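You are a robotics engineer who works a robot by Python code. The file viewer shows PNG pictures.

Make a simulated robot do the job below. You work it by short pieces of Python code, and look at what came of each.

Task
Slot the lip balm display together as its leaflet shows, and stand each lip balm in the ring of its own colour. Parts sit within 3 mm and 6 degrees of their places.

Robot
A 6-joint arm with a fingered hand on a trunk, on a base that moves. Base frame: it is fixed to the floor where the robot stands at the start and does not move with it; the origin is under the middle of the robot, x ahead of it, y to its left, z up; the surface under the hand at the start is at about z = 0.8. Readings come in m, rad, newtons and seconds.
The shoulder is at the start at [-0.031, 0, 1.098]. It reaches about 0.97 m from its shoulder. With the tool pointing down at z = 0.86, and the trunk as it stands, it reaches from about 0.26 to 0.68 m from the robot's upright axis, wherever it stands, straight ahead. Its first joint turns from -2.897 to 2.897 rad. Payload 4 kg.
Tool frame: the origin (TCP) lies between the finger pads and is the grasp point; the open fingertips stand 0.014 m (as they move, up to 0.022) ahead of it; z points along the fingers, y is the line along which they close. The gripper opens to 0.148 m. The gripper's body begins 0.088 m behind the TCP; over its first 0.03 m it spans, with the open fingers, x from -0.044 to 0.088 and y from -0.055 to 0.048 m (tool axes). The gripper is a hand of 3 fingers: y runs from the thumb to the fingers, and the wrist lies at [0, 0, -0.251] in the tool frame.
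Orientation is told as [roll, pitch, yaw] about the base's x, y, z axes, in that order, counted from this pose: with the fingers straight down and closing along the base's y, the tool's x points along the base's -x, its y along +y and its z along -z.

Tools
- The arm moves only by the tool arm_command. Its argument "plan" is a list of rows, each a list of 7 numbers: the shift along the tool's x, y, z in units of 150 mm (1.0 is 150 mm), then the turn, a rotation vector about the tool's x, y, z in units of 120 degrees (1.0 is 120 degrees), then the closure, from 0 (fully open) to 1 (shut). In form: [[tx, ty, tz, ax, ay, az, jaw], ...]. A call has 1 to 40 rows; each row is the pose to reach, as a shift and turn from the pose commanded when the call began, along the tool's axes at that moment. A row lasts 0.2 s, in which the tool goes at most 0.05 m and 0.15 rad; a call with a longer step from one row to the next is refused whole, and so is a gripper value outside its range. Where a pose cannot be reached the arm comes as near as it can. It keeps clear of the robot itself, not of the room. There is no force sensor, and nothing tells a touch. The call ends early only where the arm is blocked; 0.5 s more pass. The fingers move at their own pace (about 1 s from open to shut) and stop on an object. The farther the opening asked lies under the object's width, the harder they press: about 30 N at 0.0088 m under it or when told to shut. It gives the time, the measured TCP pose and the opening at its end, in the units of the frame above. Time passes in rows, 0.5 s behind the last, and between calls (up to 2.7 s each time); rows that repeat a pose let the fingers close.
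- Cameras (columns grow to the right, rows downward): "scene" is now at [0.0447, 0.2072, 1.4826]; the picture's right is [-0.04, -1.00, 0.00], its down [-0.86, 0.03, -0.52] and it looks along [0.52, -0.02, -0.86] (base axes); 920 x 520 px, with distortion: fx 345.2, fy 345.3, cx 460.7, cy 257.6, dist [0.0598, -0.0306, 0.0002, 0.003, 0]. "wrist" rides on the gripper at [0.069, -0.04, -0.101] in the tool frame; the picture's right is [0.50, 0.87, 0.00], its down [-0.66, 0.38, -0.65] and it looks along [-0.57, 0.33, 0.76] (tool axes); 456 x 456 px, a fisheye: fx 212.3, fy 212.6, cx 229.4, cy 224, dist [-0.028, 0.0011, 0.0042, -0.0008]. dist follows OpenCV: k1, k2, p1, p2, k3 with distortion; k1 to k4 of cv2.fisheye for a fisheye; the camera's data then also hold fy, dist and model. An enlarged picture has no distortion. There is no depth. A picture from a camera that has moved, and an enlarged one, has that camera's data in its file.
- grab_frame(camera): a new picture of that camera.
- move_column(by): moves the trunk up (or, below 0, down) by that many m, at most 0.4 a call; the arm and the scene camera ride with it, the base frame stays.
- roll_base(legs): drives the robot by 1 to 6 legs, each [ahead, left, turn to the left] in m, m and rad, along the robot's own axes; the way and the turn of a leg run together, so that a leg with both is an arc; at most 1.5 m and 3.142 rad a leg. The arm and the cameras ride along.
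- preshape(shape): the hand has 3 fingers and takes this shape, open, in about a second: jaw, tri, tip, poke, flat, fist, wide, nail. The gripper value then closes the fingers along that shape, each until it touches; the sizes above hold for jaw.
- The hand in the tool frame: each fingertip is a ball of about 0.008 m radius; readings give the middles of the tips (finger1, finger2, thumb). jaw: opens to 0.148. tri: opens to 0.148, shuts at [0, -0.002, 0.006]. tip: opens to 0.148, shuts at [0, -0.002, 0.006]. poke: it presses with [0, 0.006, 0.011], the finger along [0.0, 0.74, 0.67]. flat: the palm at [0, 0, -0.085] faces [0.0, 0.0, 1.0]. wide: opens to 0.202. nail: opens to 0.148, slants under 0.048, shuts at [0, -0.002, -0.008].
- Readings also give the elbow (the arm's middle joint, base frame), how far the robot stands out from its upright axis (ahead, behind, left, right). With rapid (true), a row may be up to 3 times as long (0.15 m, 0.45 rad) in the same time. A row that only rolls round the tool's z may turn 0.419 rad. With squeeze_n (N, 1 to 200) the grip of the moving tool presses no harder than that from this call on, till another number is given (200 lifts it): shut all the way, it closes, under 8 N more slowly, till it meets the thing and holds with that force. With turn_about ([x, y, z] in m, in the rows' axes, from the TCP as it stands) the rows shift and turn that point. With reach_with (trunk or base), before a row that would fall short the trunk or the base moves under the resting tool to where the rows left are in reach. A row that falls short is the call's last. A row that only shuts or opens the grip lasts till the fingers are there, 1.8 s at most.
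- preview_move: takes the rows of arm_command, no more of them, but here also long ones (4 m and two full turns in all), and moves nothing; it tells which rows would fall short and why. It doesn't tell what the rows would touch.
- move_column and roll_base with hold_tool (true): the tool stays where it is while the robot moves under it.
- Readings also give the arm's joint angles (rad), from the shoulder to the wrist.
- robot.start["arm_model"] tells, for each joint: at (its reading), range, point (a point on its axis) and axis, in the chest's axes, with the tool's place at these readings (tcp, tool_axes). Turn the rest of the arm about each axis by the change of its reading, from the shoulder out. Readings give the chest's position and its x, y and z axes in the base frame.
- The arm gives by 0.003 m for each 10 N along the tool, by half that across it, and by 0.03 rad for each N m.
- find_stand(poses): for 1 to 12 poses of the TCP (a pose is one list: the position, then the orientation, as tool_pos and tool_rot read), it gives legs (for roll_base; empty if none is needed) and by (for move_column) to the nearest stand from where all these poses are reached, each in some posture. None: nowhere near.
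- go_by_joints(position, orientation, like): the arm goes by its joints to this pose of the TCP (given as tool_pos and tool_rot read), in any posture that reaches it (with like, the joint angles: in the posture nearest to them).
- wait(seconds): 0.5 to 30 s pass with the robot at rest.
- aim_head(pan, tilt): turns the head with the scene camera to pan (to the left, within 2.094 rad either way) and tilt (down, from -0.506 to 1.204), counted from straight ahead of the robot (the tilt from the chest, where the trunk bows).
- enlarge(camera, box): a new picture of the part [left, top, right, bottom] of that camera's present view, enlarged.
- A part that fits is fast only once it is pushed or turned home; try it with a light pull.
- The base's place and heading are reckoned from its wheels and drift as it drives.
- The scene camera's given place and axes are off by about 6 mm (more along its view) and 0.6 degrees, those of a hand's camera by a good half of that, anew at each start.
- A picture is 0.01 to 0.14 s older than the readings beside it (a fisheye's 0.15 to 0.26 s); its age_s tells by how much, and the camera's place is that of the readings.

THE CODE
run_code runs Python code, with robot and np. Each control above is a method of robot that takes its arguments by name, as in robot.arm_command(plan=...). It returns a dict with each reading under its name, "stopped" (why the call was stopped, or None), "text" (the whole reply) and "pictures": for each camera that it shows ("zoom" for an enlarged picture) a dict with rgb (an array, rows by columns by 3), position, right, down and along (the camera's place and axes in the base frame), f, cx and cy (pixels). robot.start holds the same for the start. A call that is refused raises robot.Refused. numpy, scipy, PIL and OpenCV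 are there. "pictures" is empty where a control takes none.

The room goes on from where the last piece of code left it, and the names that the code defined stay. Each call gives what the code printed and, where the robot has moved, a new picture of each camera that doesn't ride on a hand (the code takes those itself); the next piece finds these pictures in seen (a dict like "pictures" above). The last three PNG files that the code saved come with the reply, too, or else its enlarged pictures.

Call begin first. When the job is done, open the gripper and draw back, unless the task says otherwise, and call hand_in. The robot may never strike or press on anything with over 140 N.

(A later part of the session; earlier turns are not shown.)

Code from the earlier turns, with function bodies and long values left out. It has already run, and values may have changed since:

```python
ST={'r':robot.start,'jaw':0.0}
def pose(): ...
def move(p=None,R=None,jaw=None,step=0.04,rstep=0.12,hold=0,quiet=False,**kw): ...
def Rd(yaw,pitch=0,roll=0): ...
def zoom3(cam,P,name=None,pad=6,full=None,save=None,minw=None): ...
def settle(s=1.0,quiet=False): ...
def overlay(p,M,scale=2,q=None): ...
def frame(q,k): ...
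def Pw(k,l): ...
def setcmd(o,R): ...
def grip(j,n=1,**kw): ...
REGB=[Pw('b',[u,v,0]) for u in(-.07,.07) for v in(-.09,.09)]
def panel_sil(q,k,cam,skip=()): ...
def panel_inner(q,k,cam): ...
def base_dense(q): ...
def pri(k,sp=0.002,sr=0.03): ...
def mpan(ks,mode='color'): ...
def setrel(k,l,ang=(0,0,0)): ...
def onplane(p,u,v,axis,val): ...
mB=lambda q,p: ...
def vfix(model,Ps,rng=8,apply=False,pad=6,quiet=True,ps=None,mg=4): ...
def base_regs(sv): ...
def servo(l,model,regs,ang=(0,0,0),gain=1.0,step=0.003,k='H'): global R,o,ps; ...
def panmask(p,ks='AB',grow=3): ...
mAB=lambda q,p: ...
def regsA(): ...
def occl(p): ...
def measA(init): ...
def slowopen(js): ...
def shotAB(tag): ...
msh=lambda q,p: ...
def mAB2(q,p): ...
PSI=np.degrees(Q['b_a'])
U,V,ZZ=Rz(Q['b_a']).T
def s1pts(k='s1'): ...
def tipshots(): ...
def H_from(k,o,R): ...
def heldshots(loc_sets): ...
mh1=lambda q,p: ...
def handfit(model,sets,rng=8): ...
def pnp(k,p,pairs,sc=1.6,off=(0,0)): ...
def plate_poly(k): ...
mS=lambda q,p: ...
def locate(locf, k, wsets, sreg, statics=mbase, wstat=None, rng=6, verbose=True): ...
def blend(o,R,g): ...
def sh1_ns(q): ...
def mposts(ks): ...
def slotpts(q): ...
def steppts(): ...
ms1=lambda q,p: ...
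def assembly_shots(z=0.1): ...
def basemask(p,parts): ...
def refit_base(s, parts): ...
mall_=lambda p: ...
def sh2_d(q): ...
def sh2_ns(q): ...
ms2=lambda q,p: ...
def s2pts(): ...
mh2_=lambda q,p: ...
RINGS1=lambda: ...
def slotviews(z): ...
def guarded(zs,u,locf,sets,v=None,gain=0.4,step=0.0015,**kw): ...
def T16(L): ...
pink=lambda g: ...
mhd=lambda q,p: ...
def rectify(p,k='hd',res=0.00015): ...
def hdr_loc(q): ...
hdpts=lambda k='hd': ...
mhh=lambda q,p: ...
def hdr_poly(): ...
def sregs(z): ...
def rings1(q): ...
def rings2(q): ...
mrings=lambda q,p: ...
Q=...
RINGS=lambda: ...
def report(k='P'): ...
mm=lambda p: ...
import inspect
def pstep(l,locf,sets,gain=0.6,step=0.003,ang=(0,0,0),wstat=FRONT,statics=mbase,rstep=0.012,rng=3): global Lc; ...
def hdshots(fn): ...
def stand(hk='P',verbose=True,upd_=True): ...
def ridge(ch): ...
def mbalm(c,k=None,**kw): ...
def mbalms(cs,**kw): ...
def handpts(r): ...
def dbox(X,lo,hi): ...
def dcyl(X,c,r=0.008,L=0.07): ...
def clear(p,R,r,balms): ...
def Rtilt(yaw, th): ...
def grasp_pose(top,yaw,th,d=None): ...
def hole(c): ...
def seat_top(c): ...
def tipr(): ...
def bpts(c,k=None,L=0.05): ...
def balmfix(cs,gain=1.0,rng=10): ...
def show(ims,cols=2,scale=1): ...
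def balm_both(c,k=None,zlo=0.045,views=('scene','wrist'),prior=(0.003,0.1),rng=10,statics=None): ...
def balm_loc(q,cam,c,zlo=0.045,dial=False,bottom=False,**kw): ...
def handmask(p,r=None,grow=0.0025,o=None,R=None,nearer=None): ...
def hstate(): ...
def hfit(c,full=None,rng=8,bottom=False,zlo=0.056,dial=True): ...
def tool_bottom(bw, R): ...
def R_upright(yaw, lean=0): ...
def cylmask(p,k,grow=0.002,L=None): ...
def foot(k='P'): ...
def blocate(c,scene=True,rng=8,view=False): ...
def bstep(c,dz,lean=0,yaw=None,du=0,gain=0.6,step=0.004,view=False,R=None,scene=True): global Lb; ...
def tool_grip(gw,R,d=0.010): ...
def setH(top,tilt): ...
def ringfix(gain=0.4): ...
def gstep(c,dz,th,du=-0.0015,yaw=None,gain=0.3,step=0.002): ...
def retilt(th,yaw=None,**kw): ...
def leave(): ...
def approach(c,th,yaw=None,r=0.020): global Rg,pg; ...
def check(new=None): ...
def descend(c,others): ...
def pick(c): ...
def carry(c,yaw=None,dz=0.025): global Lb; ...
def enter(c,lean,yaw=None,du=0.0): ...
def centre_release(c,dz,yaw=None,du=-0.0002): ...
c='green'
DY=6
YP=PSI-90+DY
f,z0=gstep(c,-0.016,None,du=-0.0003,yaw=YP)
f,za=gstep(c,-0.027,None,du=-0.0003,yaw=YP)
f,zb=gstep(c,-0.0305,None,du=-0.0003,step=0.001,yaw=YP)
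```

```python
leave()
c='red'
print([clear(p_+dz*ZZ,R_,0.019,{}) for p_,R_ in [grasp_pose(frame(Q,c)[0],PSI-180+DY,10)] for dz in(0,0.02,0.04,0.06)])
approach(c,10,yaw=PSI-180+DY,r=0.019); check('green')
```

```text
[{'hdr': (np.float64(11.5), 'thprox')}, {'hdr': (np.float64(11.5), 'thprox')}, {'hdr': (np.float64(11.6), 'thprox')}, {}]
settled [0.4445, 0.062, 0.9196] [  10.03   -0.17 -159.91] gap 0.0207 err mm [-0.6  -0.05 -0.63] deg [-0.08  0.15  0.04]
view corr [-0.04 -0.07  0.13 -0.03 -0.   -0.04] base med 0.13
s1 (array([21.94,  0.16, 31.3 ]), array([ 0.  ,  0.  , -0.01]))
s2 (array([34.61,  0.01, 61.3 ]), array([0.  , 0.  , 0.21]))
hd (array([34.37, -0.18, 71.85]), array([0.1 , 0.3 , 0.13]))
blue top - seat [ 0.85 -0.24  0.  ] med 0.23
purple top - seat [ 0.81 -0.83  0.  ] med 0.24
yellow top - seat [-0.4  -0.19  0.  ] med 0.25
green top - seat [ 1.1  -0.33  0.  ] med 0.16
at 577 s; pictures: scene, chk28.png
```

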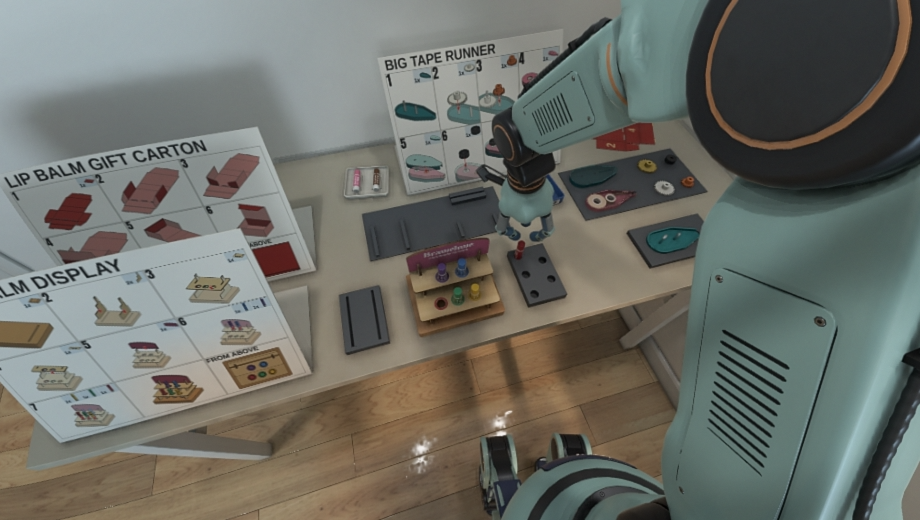

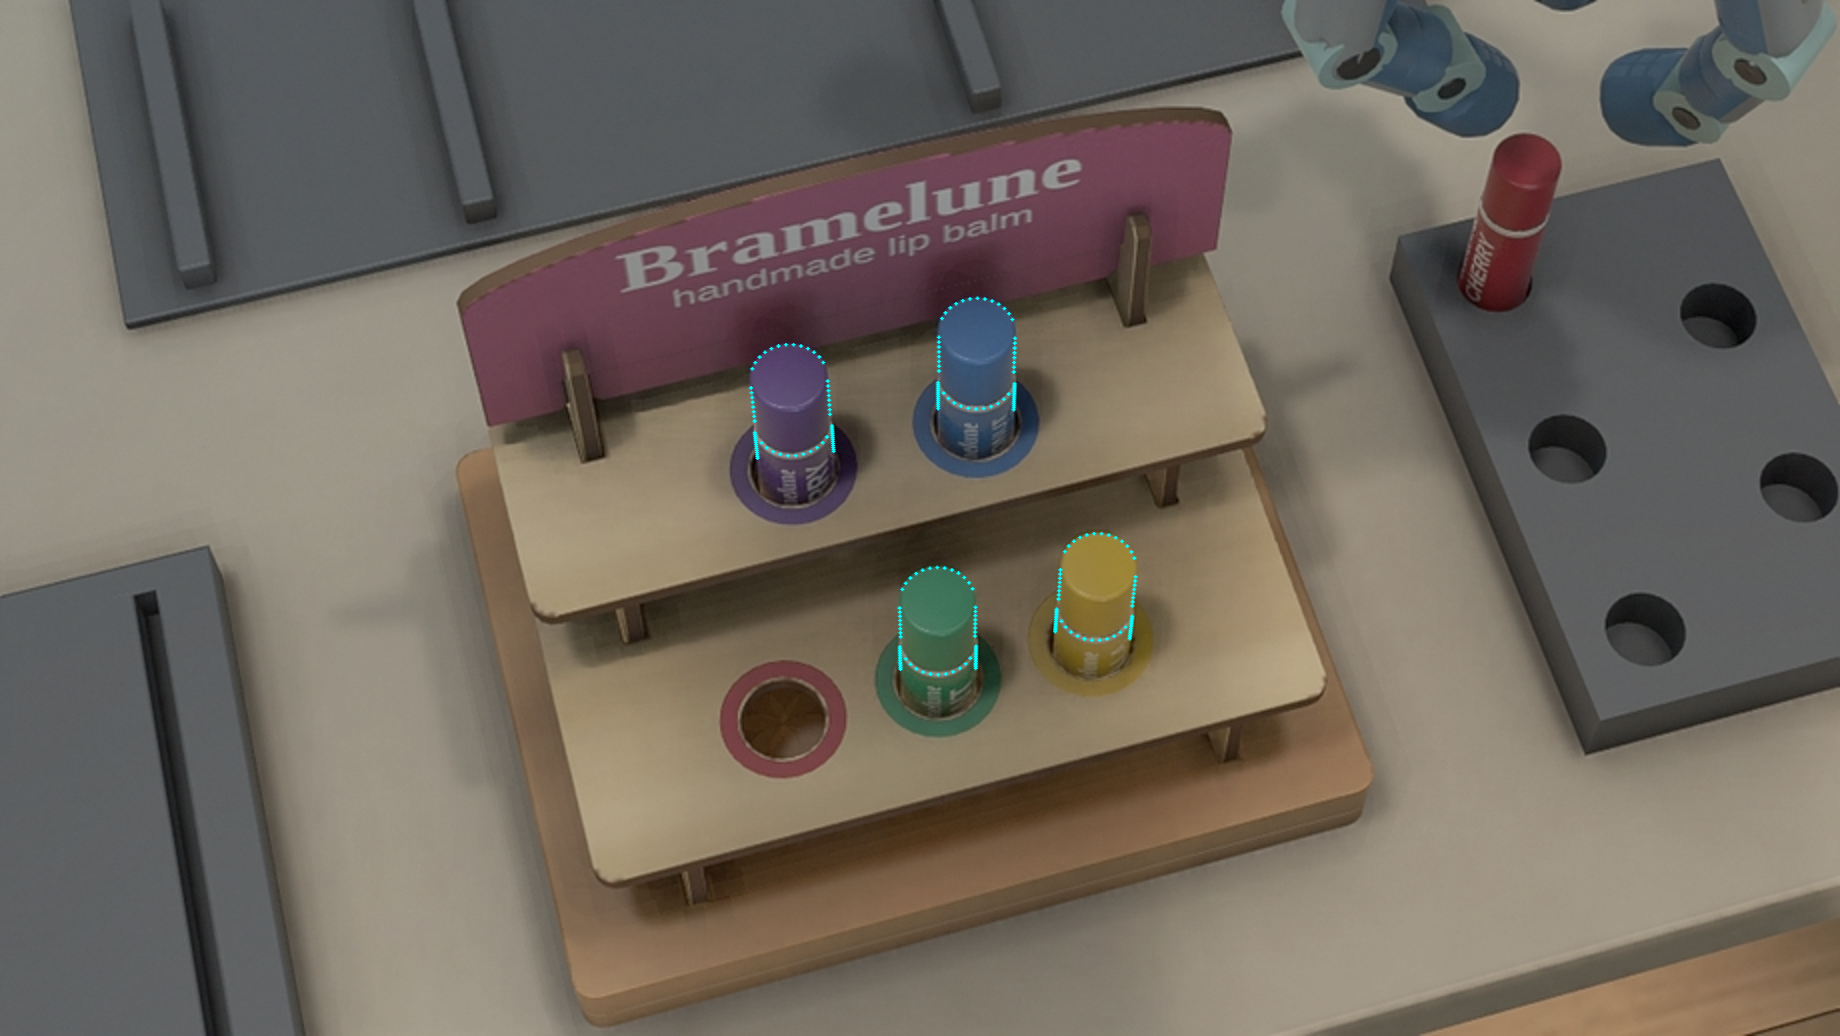

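```python
descend('red',[])
```

```text
fix n 62 med 0.24 vision-cmd mm [-1.44 -1.65 -1.24] deg [0.19 0.03 0.12] | corr [ 0.87 -0.13 -2.97] [ 0.15 -0.05  0.01]
fix n 58 med 0.48 vision-cmd mm [0.78 1.17 1.16] deg [ 0.05 -0.03  0.13] | corr [-0.62 -0.75 -0.56] [ 0.02 -0.17 -0.  ]
fix n 35 med 0.15 vision-cmd mm [-0.19 -1.38 -1.9 ] deg [ 0.12 -0.01  0.02] | corr [-2.03 -1.65 -2.96] [-0.03 -0.1  -0.01]
at 581 s; pictures: scene, view_029.png
```

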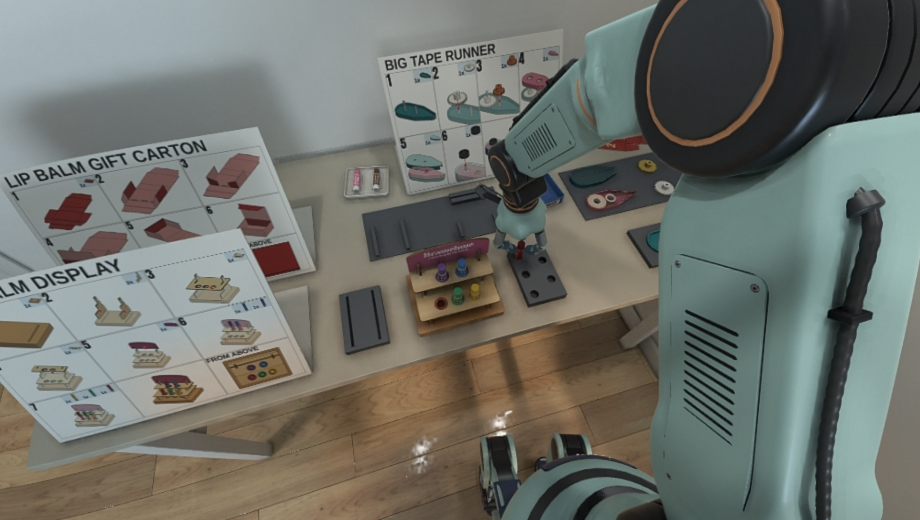

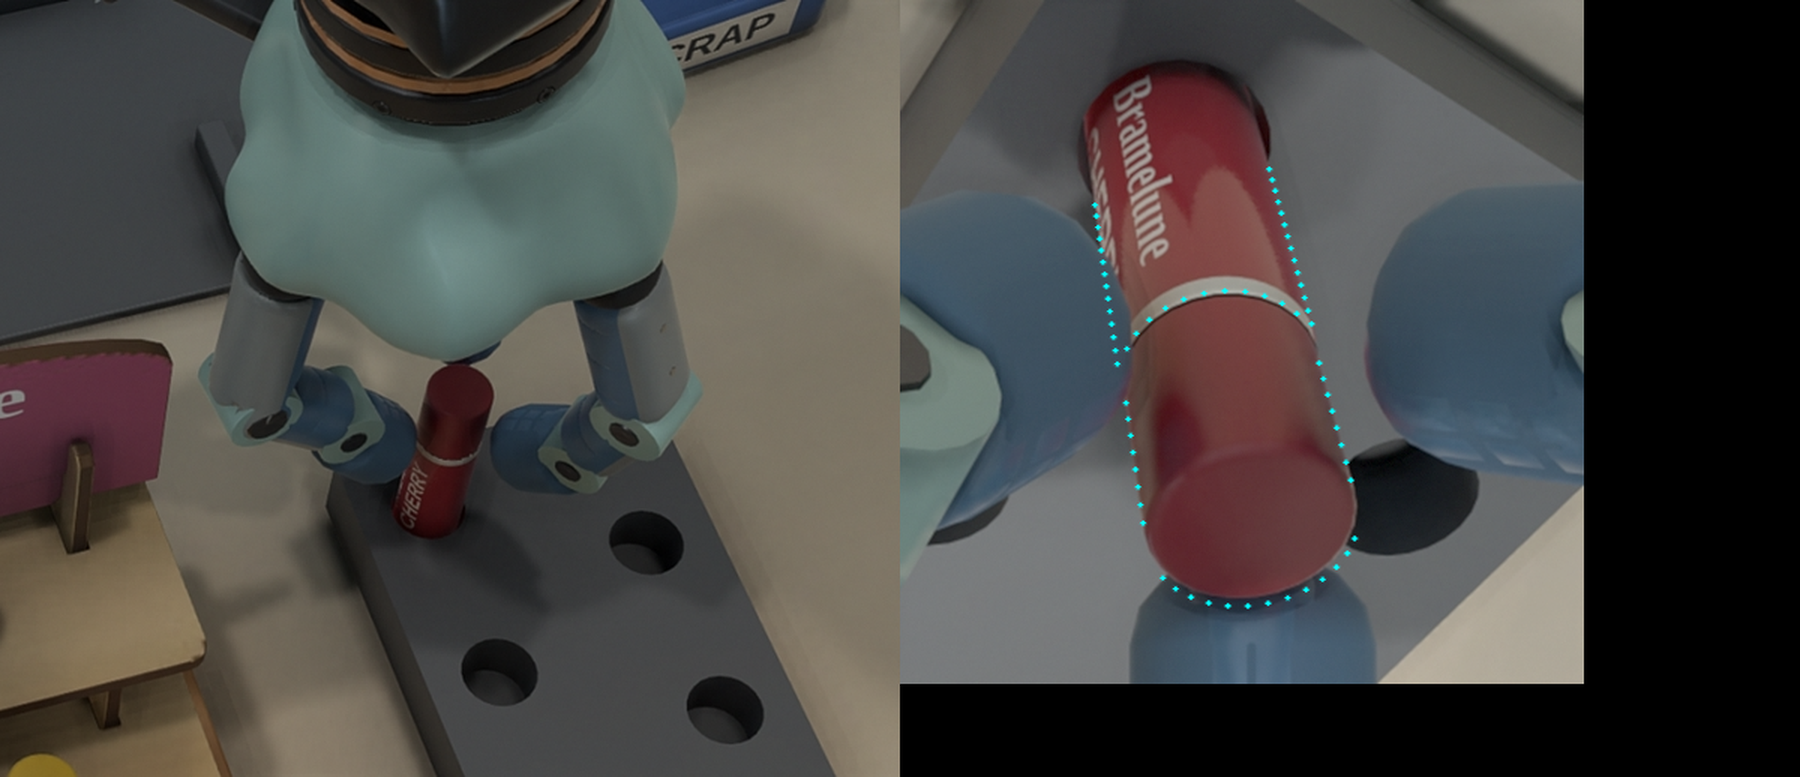

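```python
setcmd(ST['cp']-0.5*np.array([-0.19,-1.38,-1.9])/1000,ST['cR'])
p=balmfix(['red'],0.0,rng=14)
show([overlay(p,mbalms(['red'])(Q,p),2)],1,1)
print(pose()[0]-ST['cp'])
```

```text
fix n 30 med 0.13 vision-cmd mm [1.63 0.97 2.18] deg [ 0.08 -0.    0.01] | corr [-0.65  1.04  1.14] [-0.02 -0.1  -0.01]
[ 0.0001 -0.      0.0013]
at 581 s; pictures: view_030.png
```

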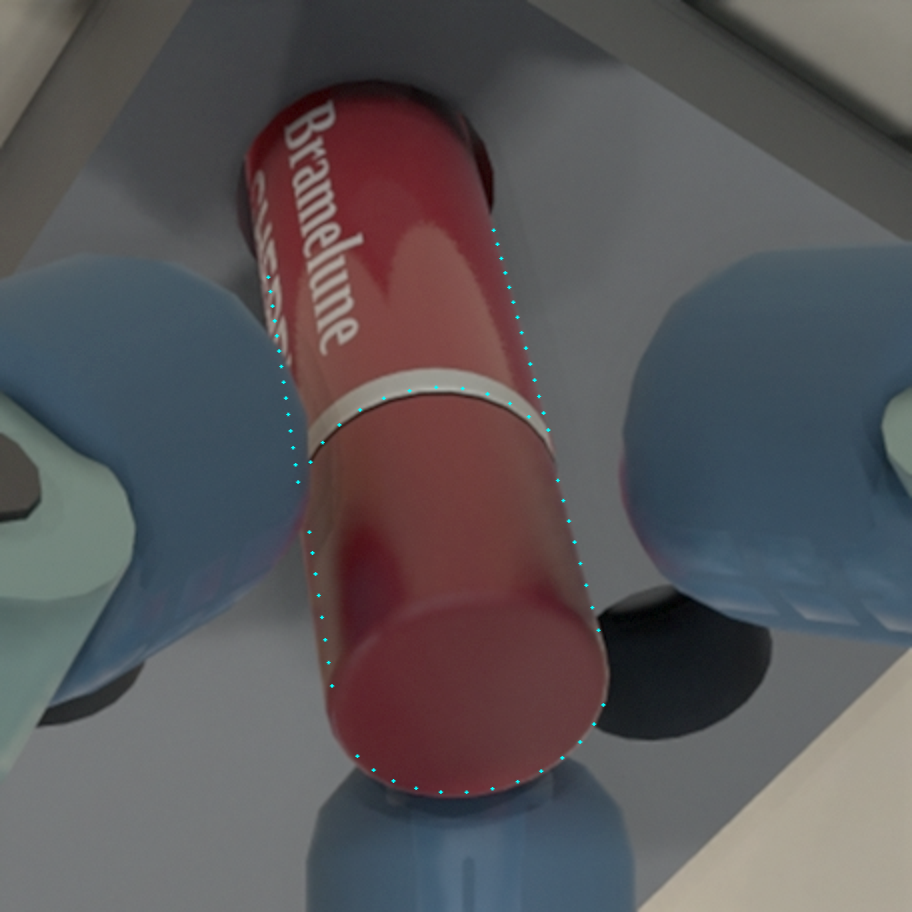

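```python
setcmd(ST['cp']+np.array([0.0004,0,0.0004]),ST['cR'])
pick('red')
```

```text
jaw 1.0 gap 0.0113 [[12.7, 6.7, 5.9], [-11.9, 6.8, 5.6], [0.3, -13.8, 6.9]] [0.446, 0.0637, 0.8699]
  inhand n 34 med 0.16 top [-0.18  1.87  1.95] bottom [  0.89  -7.92 -64.67] tilt(x,y) [-0.91  8.35]
  inhand n 57 med 0.39 top [0.67 2.74 1.6 ] bottom [ -0.54  -8.5  -64.78] tilt(x,y) [1.03 9.61]
  inhand n 57 med 0.3 top [0.75 2.82 1.53] bottom [ -0.52  -8.48 -64.84] tilt(x,y) [1.08 9.67]
at 590 s; pictures: scene, view_031.png
```

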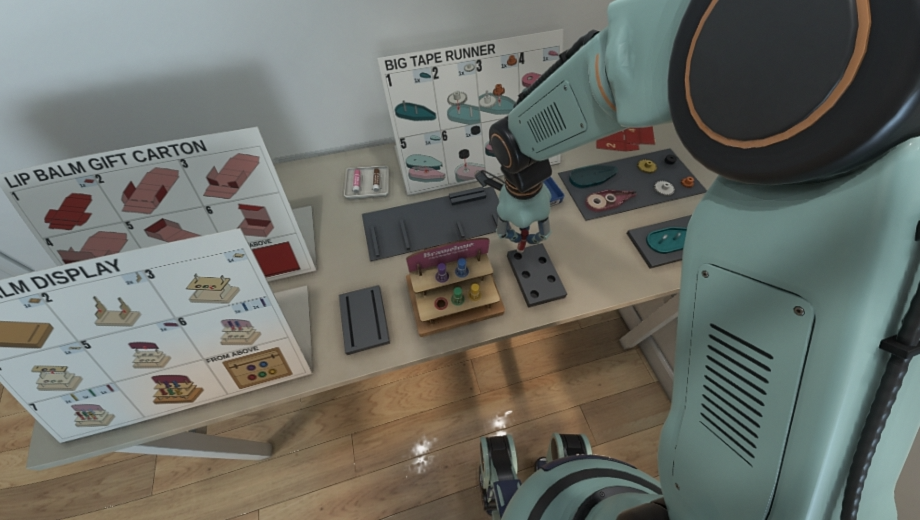

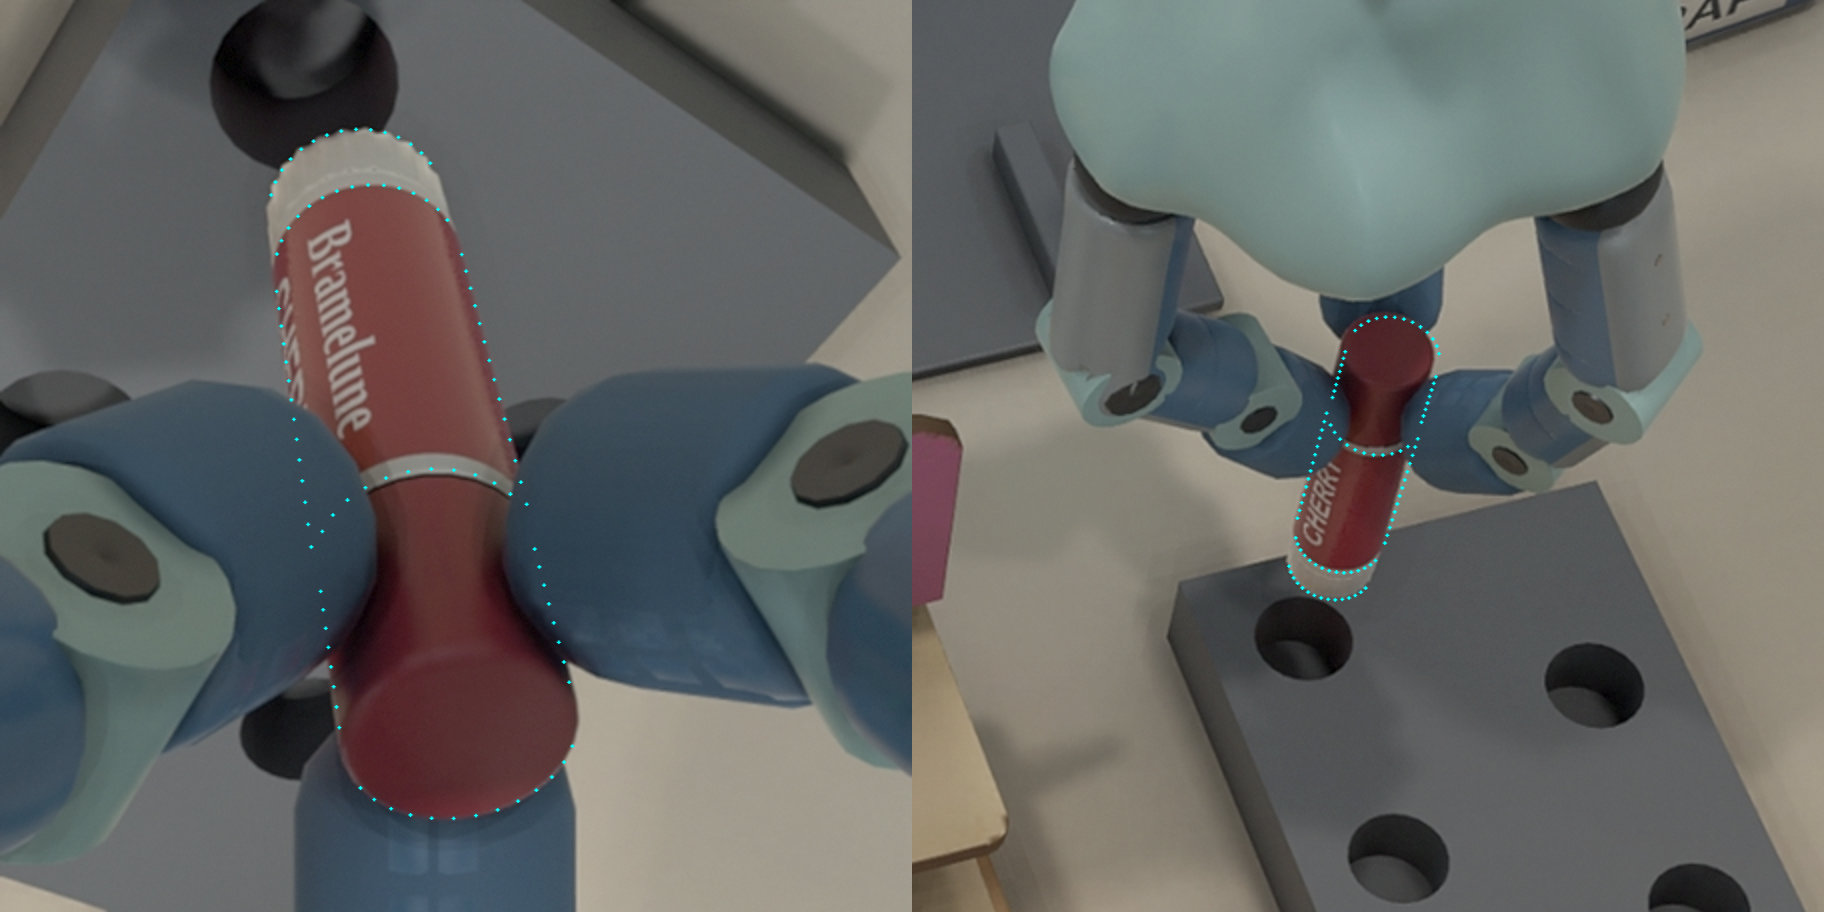

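```python
old="[Pw('s1',[-.07,v,0]) for v in(-.05,.06)]+[Pw('s2',[-0.005,v,0]) for v in(-.035,.06)]"
new="[Pw('s1',[-.08,v,0]) for v in(-.01,.083)]+[Pw('s2',[-0.03,v,0]) for v in(0.0,.083)]"
for fn in(blocate,ringfix):
    src=inspect.getsource(fn); assert old in src; exec(src.replace(old,new),globals())
move([ST['cp'][0],ST['cp'][1],Q['b_z']+0.2],ST['cR'],step=0.03,quiet=True)
move(ST['cp']-0.07*U,ST['cR'],step=0.025,quiet=True)
carry(c,YP); enter(c,0.5,yaw=YP)
```

```text
inhand n 49 med 0.23 top [0.46 2.54 1.18] bottom [ -0.64  -7.07 -65.46] tilt(x,y) [0.94 8.21]
  inhand n 65 med 0.26 top [0.4  2.55 1.22] bottom [ -0.64  -7.05 -65.42] tilt(x,y) [0.89 8.2 ]
  rings 60 0.14 n [60, 65, 8] foot-hole [ 0.17  0.71 25.81] (wrist only [ 0.26  0.61 25.72] ) lean u,v [-1.3  0.4] tool-cmd [0.98 0.82 1.09] [-0.35  0.23 -0.17]
  inhand n 62 med 0.26 top [0.34 2.58 1.24] bottom [ -0.61  -7.04 -65.4 ] tilt(x,y) [0.81 8.21]
  rings 44 0.15 n [43, 62, 6] foot-hole [0.14 0.85 2.48] (wrist only [0.22 0.76 2.26] ) lean u,v [-0.8  0.2] tool-cmd [-0.27  1.13 -0.55] [-0.21 -0.33 -0.1 ]
  inhand n 62 med 0.25 top [0.38 2.59 1.19] bottom [ -0.59  -6.98 -65.46] tilt(x,y) [0.82 8.16]
  rings 43 0.13 n [43, 62, 10] foot-hole [-0.56  0.74  1.43] (wrist only [-0.46  0.64  1.18] ) lean u,v [-0.4 -0.3] tool-cmd [-0.44  0.47 -0.53] [ 0.25  0.15 -0.19]
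  inhand n 61 med 0.25 top [0.35 2.56 1.24] bottom [ -0.61  -6.99 -65.41] tilt(x,y) [0.81 8.16]
  rings 42 0.14 n [42, 61, 10] foot-hole [-0.54  0.73  1.42] (wrist only [-0.46  0.65  1.21] ) lean u,v [-0.4 -0.3] tool-cmd [-0.4   0.43 -0.6 ] [ 0.26  0.11 -0.19]
  inhand n 63 med 0.3 top [0.35 2.57 1.23] bottom [ -0.61  -6.98 -65.42] tilt(x,y) [0.82 8.15]
  rings 49 0.1 n [49, 63, 10] foot-hole [0.43 0.48 2.46] (wrist only [0.52 0.39 2.25] ) lean u,v [-0.5 -0.4] tool-cmd [0.37 0.17 0.46] [ 0.27 -0.04 -0.01]
  inhand n 61 med 0.27 top [0.32 2.55 1.29] bottom [ -0.61  -7.   -65.37] tilt(x,y) [0.79 8.15]
  rings 47 0.17 n [47, 61, 10] foot-hole [0.36 0.47 1.46] (wrist only [0.44 0.38 1.25] ) lean u,v [-0.5 -0.3] tool-cmd [ 0.35  0.4  -0.58] [ 0.06 -0.04 -0.07]
  inhand n 48 med 0.3 top [0.34 2.56 1.25] bottom [ -0.6   -6.93 -65.41] tilt(x,y) [0.8 8.1]
  rings 41 0.18 n [41, 48, 3] foot-hole [ 0.11 -0.87 -5.14] (wrist only [ 0.15 -0.91 -5.22] ) lean u,v [-0.5 -0.3] tool-cmd [ 0.04 -0.86 -1.08] [ 0.    0.01 -0.06]
top [0.32 2.55 1.28] bottom [ -0.61  -6.94 -65.38] tilt(x,y) [0.8 8.1]
at 605 s; pictures: scene, view_032.png
```

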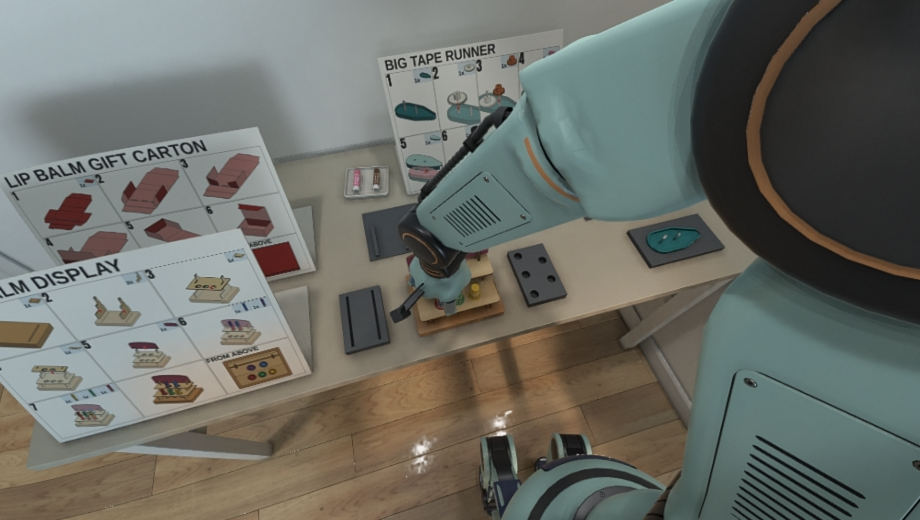

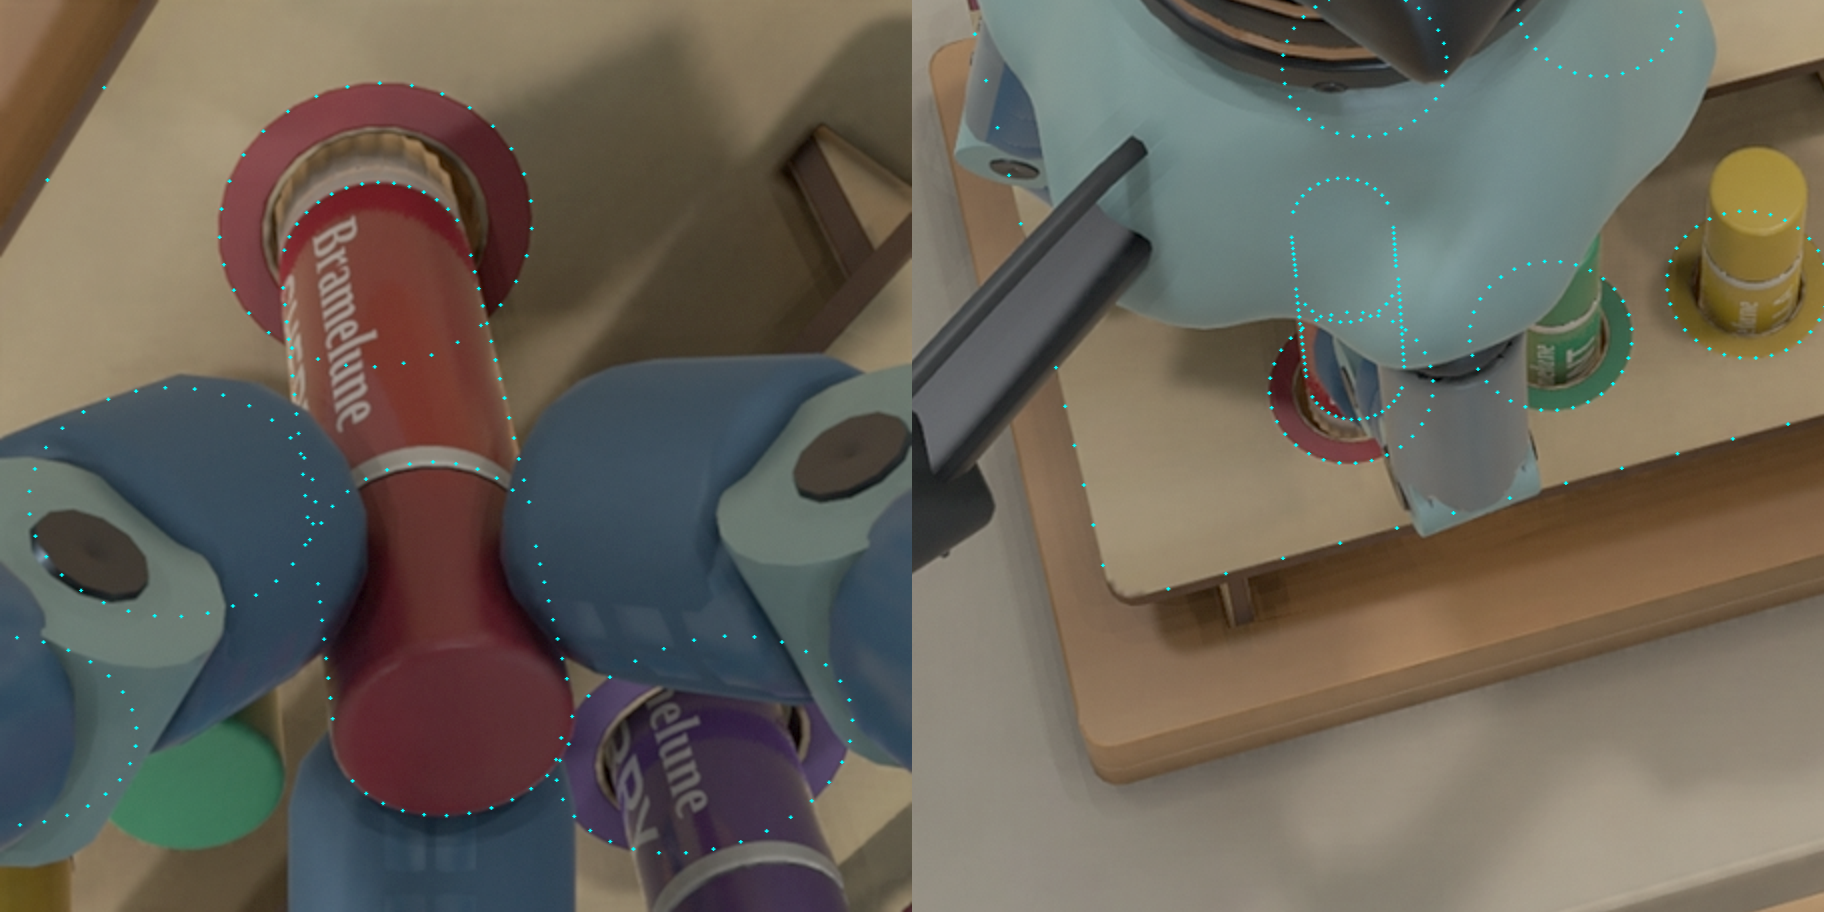

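```python
print('reading-cmd',np.round((pose()[0]-ST['cp'])*1000,1))
f,z0=gstep(c,-0.016,None,du=-0.0002,yaw=YP,gain=0.25); print('reading-cmd',np.round((pose()[0]-ST['cp'])*1000,1))
f,za=gstep(c,-0.027,None,du=-0.0002,yaw=YP,gain=0.25); print('reading-cmd',np.round((pose()[0]-ST['cp'])*1000,1))
f,zb=gstep(c,-0.0305,None,du=-0.0002,step=0.001,yaw=YP,gain=0.25); print('reading-cmd',np.round((pose()[0]-ST['cp'])*1000,1))
show([z0,za,zb],3,1.3)
```

```text
reading-cmd [ 1.   0.7 -1.3]
dz -0.016 clear {'s2': (13.7, 'f2dist'), 'purple': (13.3, 'f2mid'), 'green': (10.3, 'f2dist')}
  rings 30 0.21 tool-cmd [ 0.11 -0.86 -0.78] [-0.12 -0.37 -0.07] foot-hole [  0.33  -1.   -16.76] lean [-0.4  0.1]
reading-cmd [ 0.5 -0.  -1. ]
dz -0.027 clear {'s2': (8.1, 'f2dist'), 'blue': (13.6, 'f2prox'), 'purple': (12.5, 'f2mid'), 'green': (4.9, 'f2dist')}
  rings 19 0.11 tool-cmd [ 0.24 -0.3   0.25] [-0.09  0.1   0.24] foot-hole [ -0.07  -0.4  -26.75] lean [0.1 0.1]
reading-cmd [0.5 0.7 1.3]
dz -0.0305 clear {'s2': (6.9, 'f2dist'), 'blue': (11.8, 'f2prox'), 'purple': (12.4, 'f2mid'), 'green': (3.2, 'f2dist')}
  rings 19 0.15 tool-cmd [ 0.34 -0.32 -0.99] [-0.04  0.09  0.28] foot-hole [  0.03  -0.36 -31.49] lean [0.1 0. ]
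reading-cmd [0.2 0.5 0.4]
at 611 s; pictures: scene, view_033.png
```

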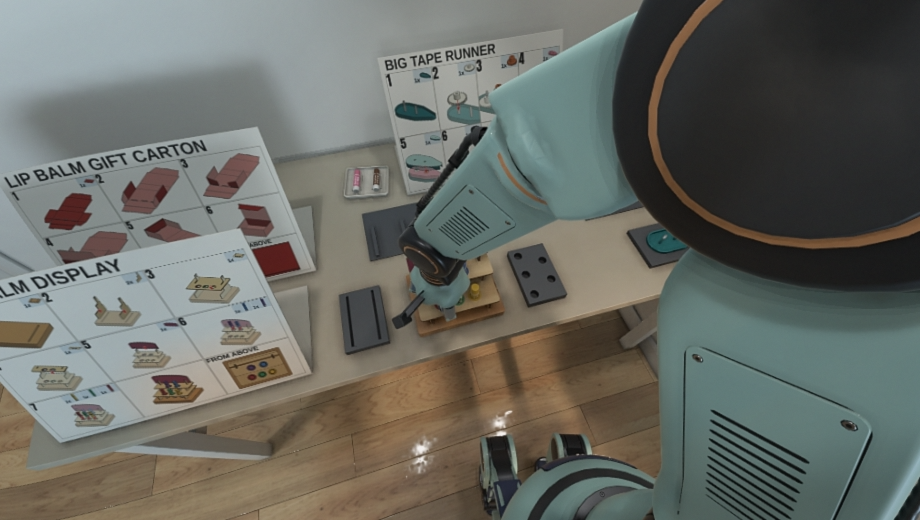

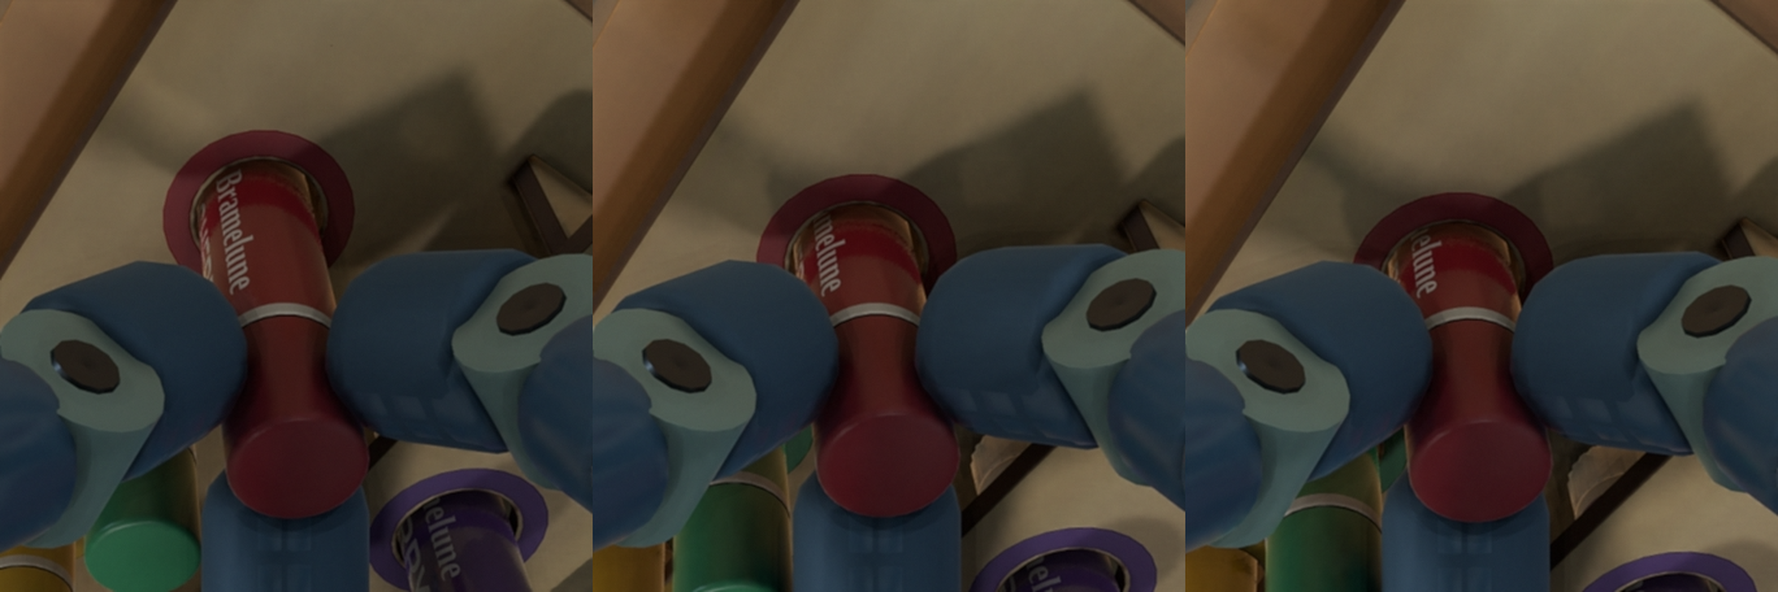

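```python
grip(1.0,squeeze_n=1.5)
slowopen((0.97,0.94,0.915,0.883)); print(tipr())
za=dict(robot.enlarge(camera='wrist',box=[180,140,280,240])['pictures']['zoom'])
move(ST['cp']+0.008*ZZ,ST['cR'],step=0.002,quiet=True); settle(0.5,True)
zb=dict(robot.enlarge(camera='wrist',box=[180,140,280,240])['pictures']['zoom'])
show([za,zb],2,1.5)
```

```text
jaw 1.0 gap 0.0129 [[12.9, 6.6, 5.3], [-12.7, 7.9, 7.0], [-0.4, -14.2, 4.9]] [0.3201, 0.2319, 0.8851]
0.016834476006461974
at 616 s; pictures: scene, view_034.png
```

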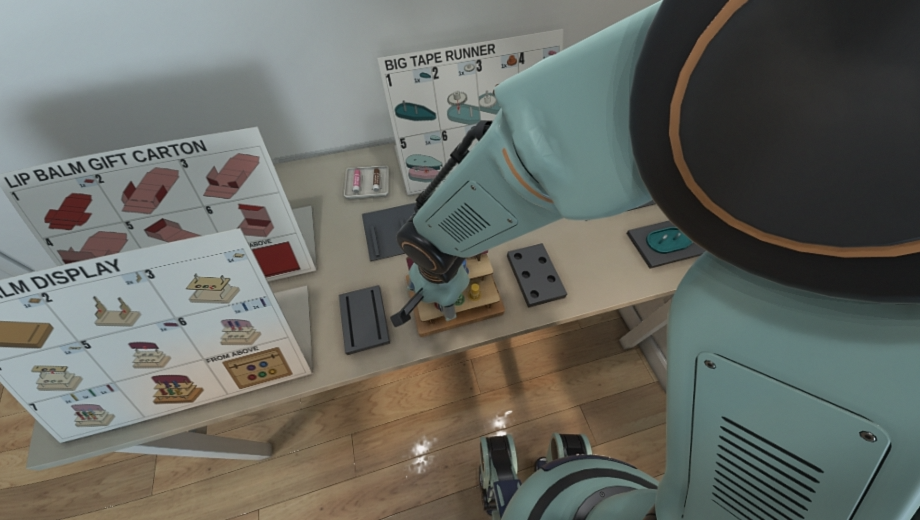

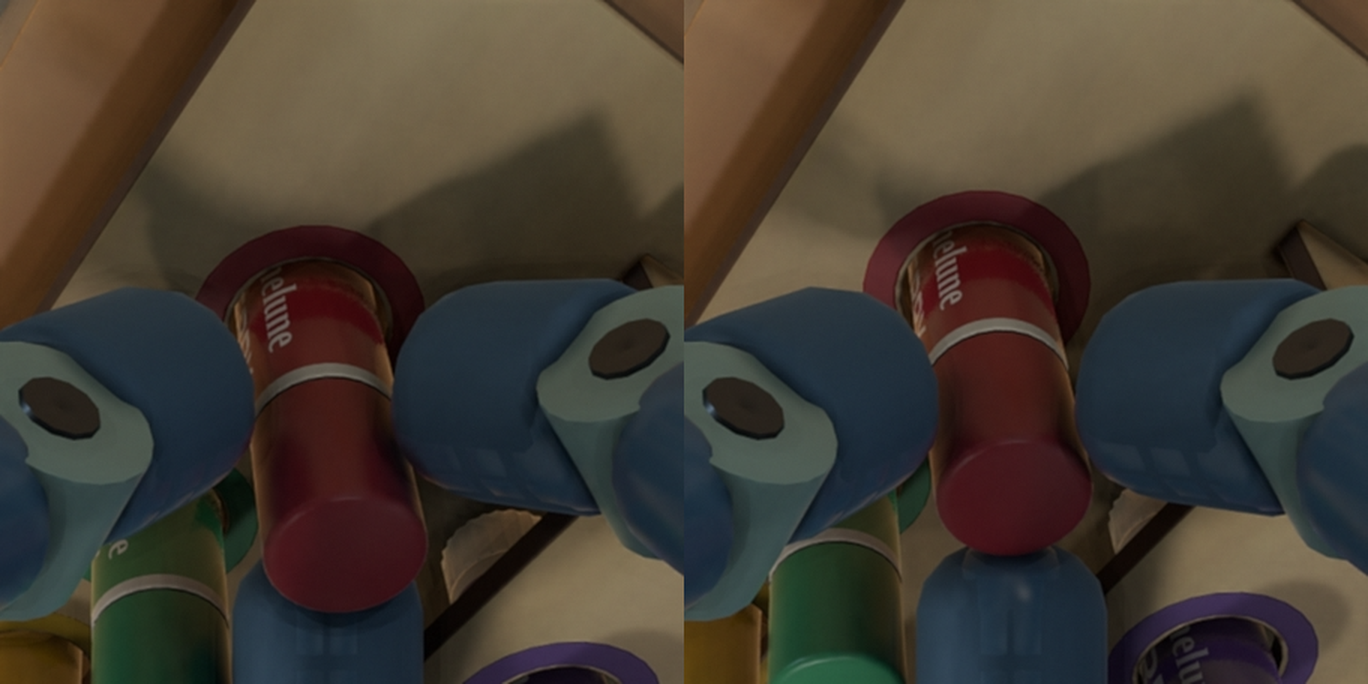

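```python
leave()
ALLP=REGB+[Pw('b',[0.035,v,0.135]) for v in(-.08,.08)]
FV=[]
def lookfrom(l,yaw,th=0):
    R=Rtilt(yaw,th) if th else Rd(yaw)
    move(Pw('b',l),R,jaw=0.0,step=0.025,rstep=0.1,quiet=True); settle(0.9,True)
    p=zoom3('wrist',ALLP,pad=2); p['mask']=handmask(p,r=0.082,grow=0.004); FV.append(p); return p
move([ST['cp'][0],ST['cp'][1],Q['b_z']+0.21],Rd(YP),step=0.02,quiet=True)
lookfrom([-0.06,0.04,0.21],PSI-75)
lookfrom([-0.09,-0.03,0.20],PSI-30)
lookfrom([-0.04,-0.13,0.19],PSI+15)
show([np.clip(255*(p['rgb']/255.)**0.8,0,255).astype(np.uint8) for p in FV],3,1.4)
check('red')
```

```text
view corr [ 0.   -0.07  0.02 -0.02 -0.   -0.04] base med 0.11
s1 (array([21.98,  0.02, 31.3 ]), array([0.  , 0.  , 0.04]))
s2 (array([34.65, -0.18, 61.3 ]), array([0.  , 0.  , 0.23]))
hd (array([34.39, -0.35, 71.85]), array([0.1 , 0.3 , 0.12]))
blue top - seat [ 0.85 -0.23  0.  ] med 0.16
purple top - seat [ 0.82 -0.81  0.  ] med 0.2
yellow top - seat [-0.44 -0.    0.  ] med 0.22
green top - seat [ 1.24 -0.41  0.  ] med 0.23
red top - seat [ 0.97 -0.34  0.  ] med 0.27
at 627 s; pictures: scene, view_035.png, chk36.png
```

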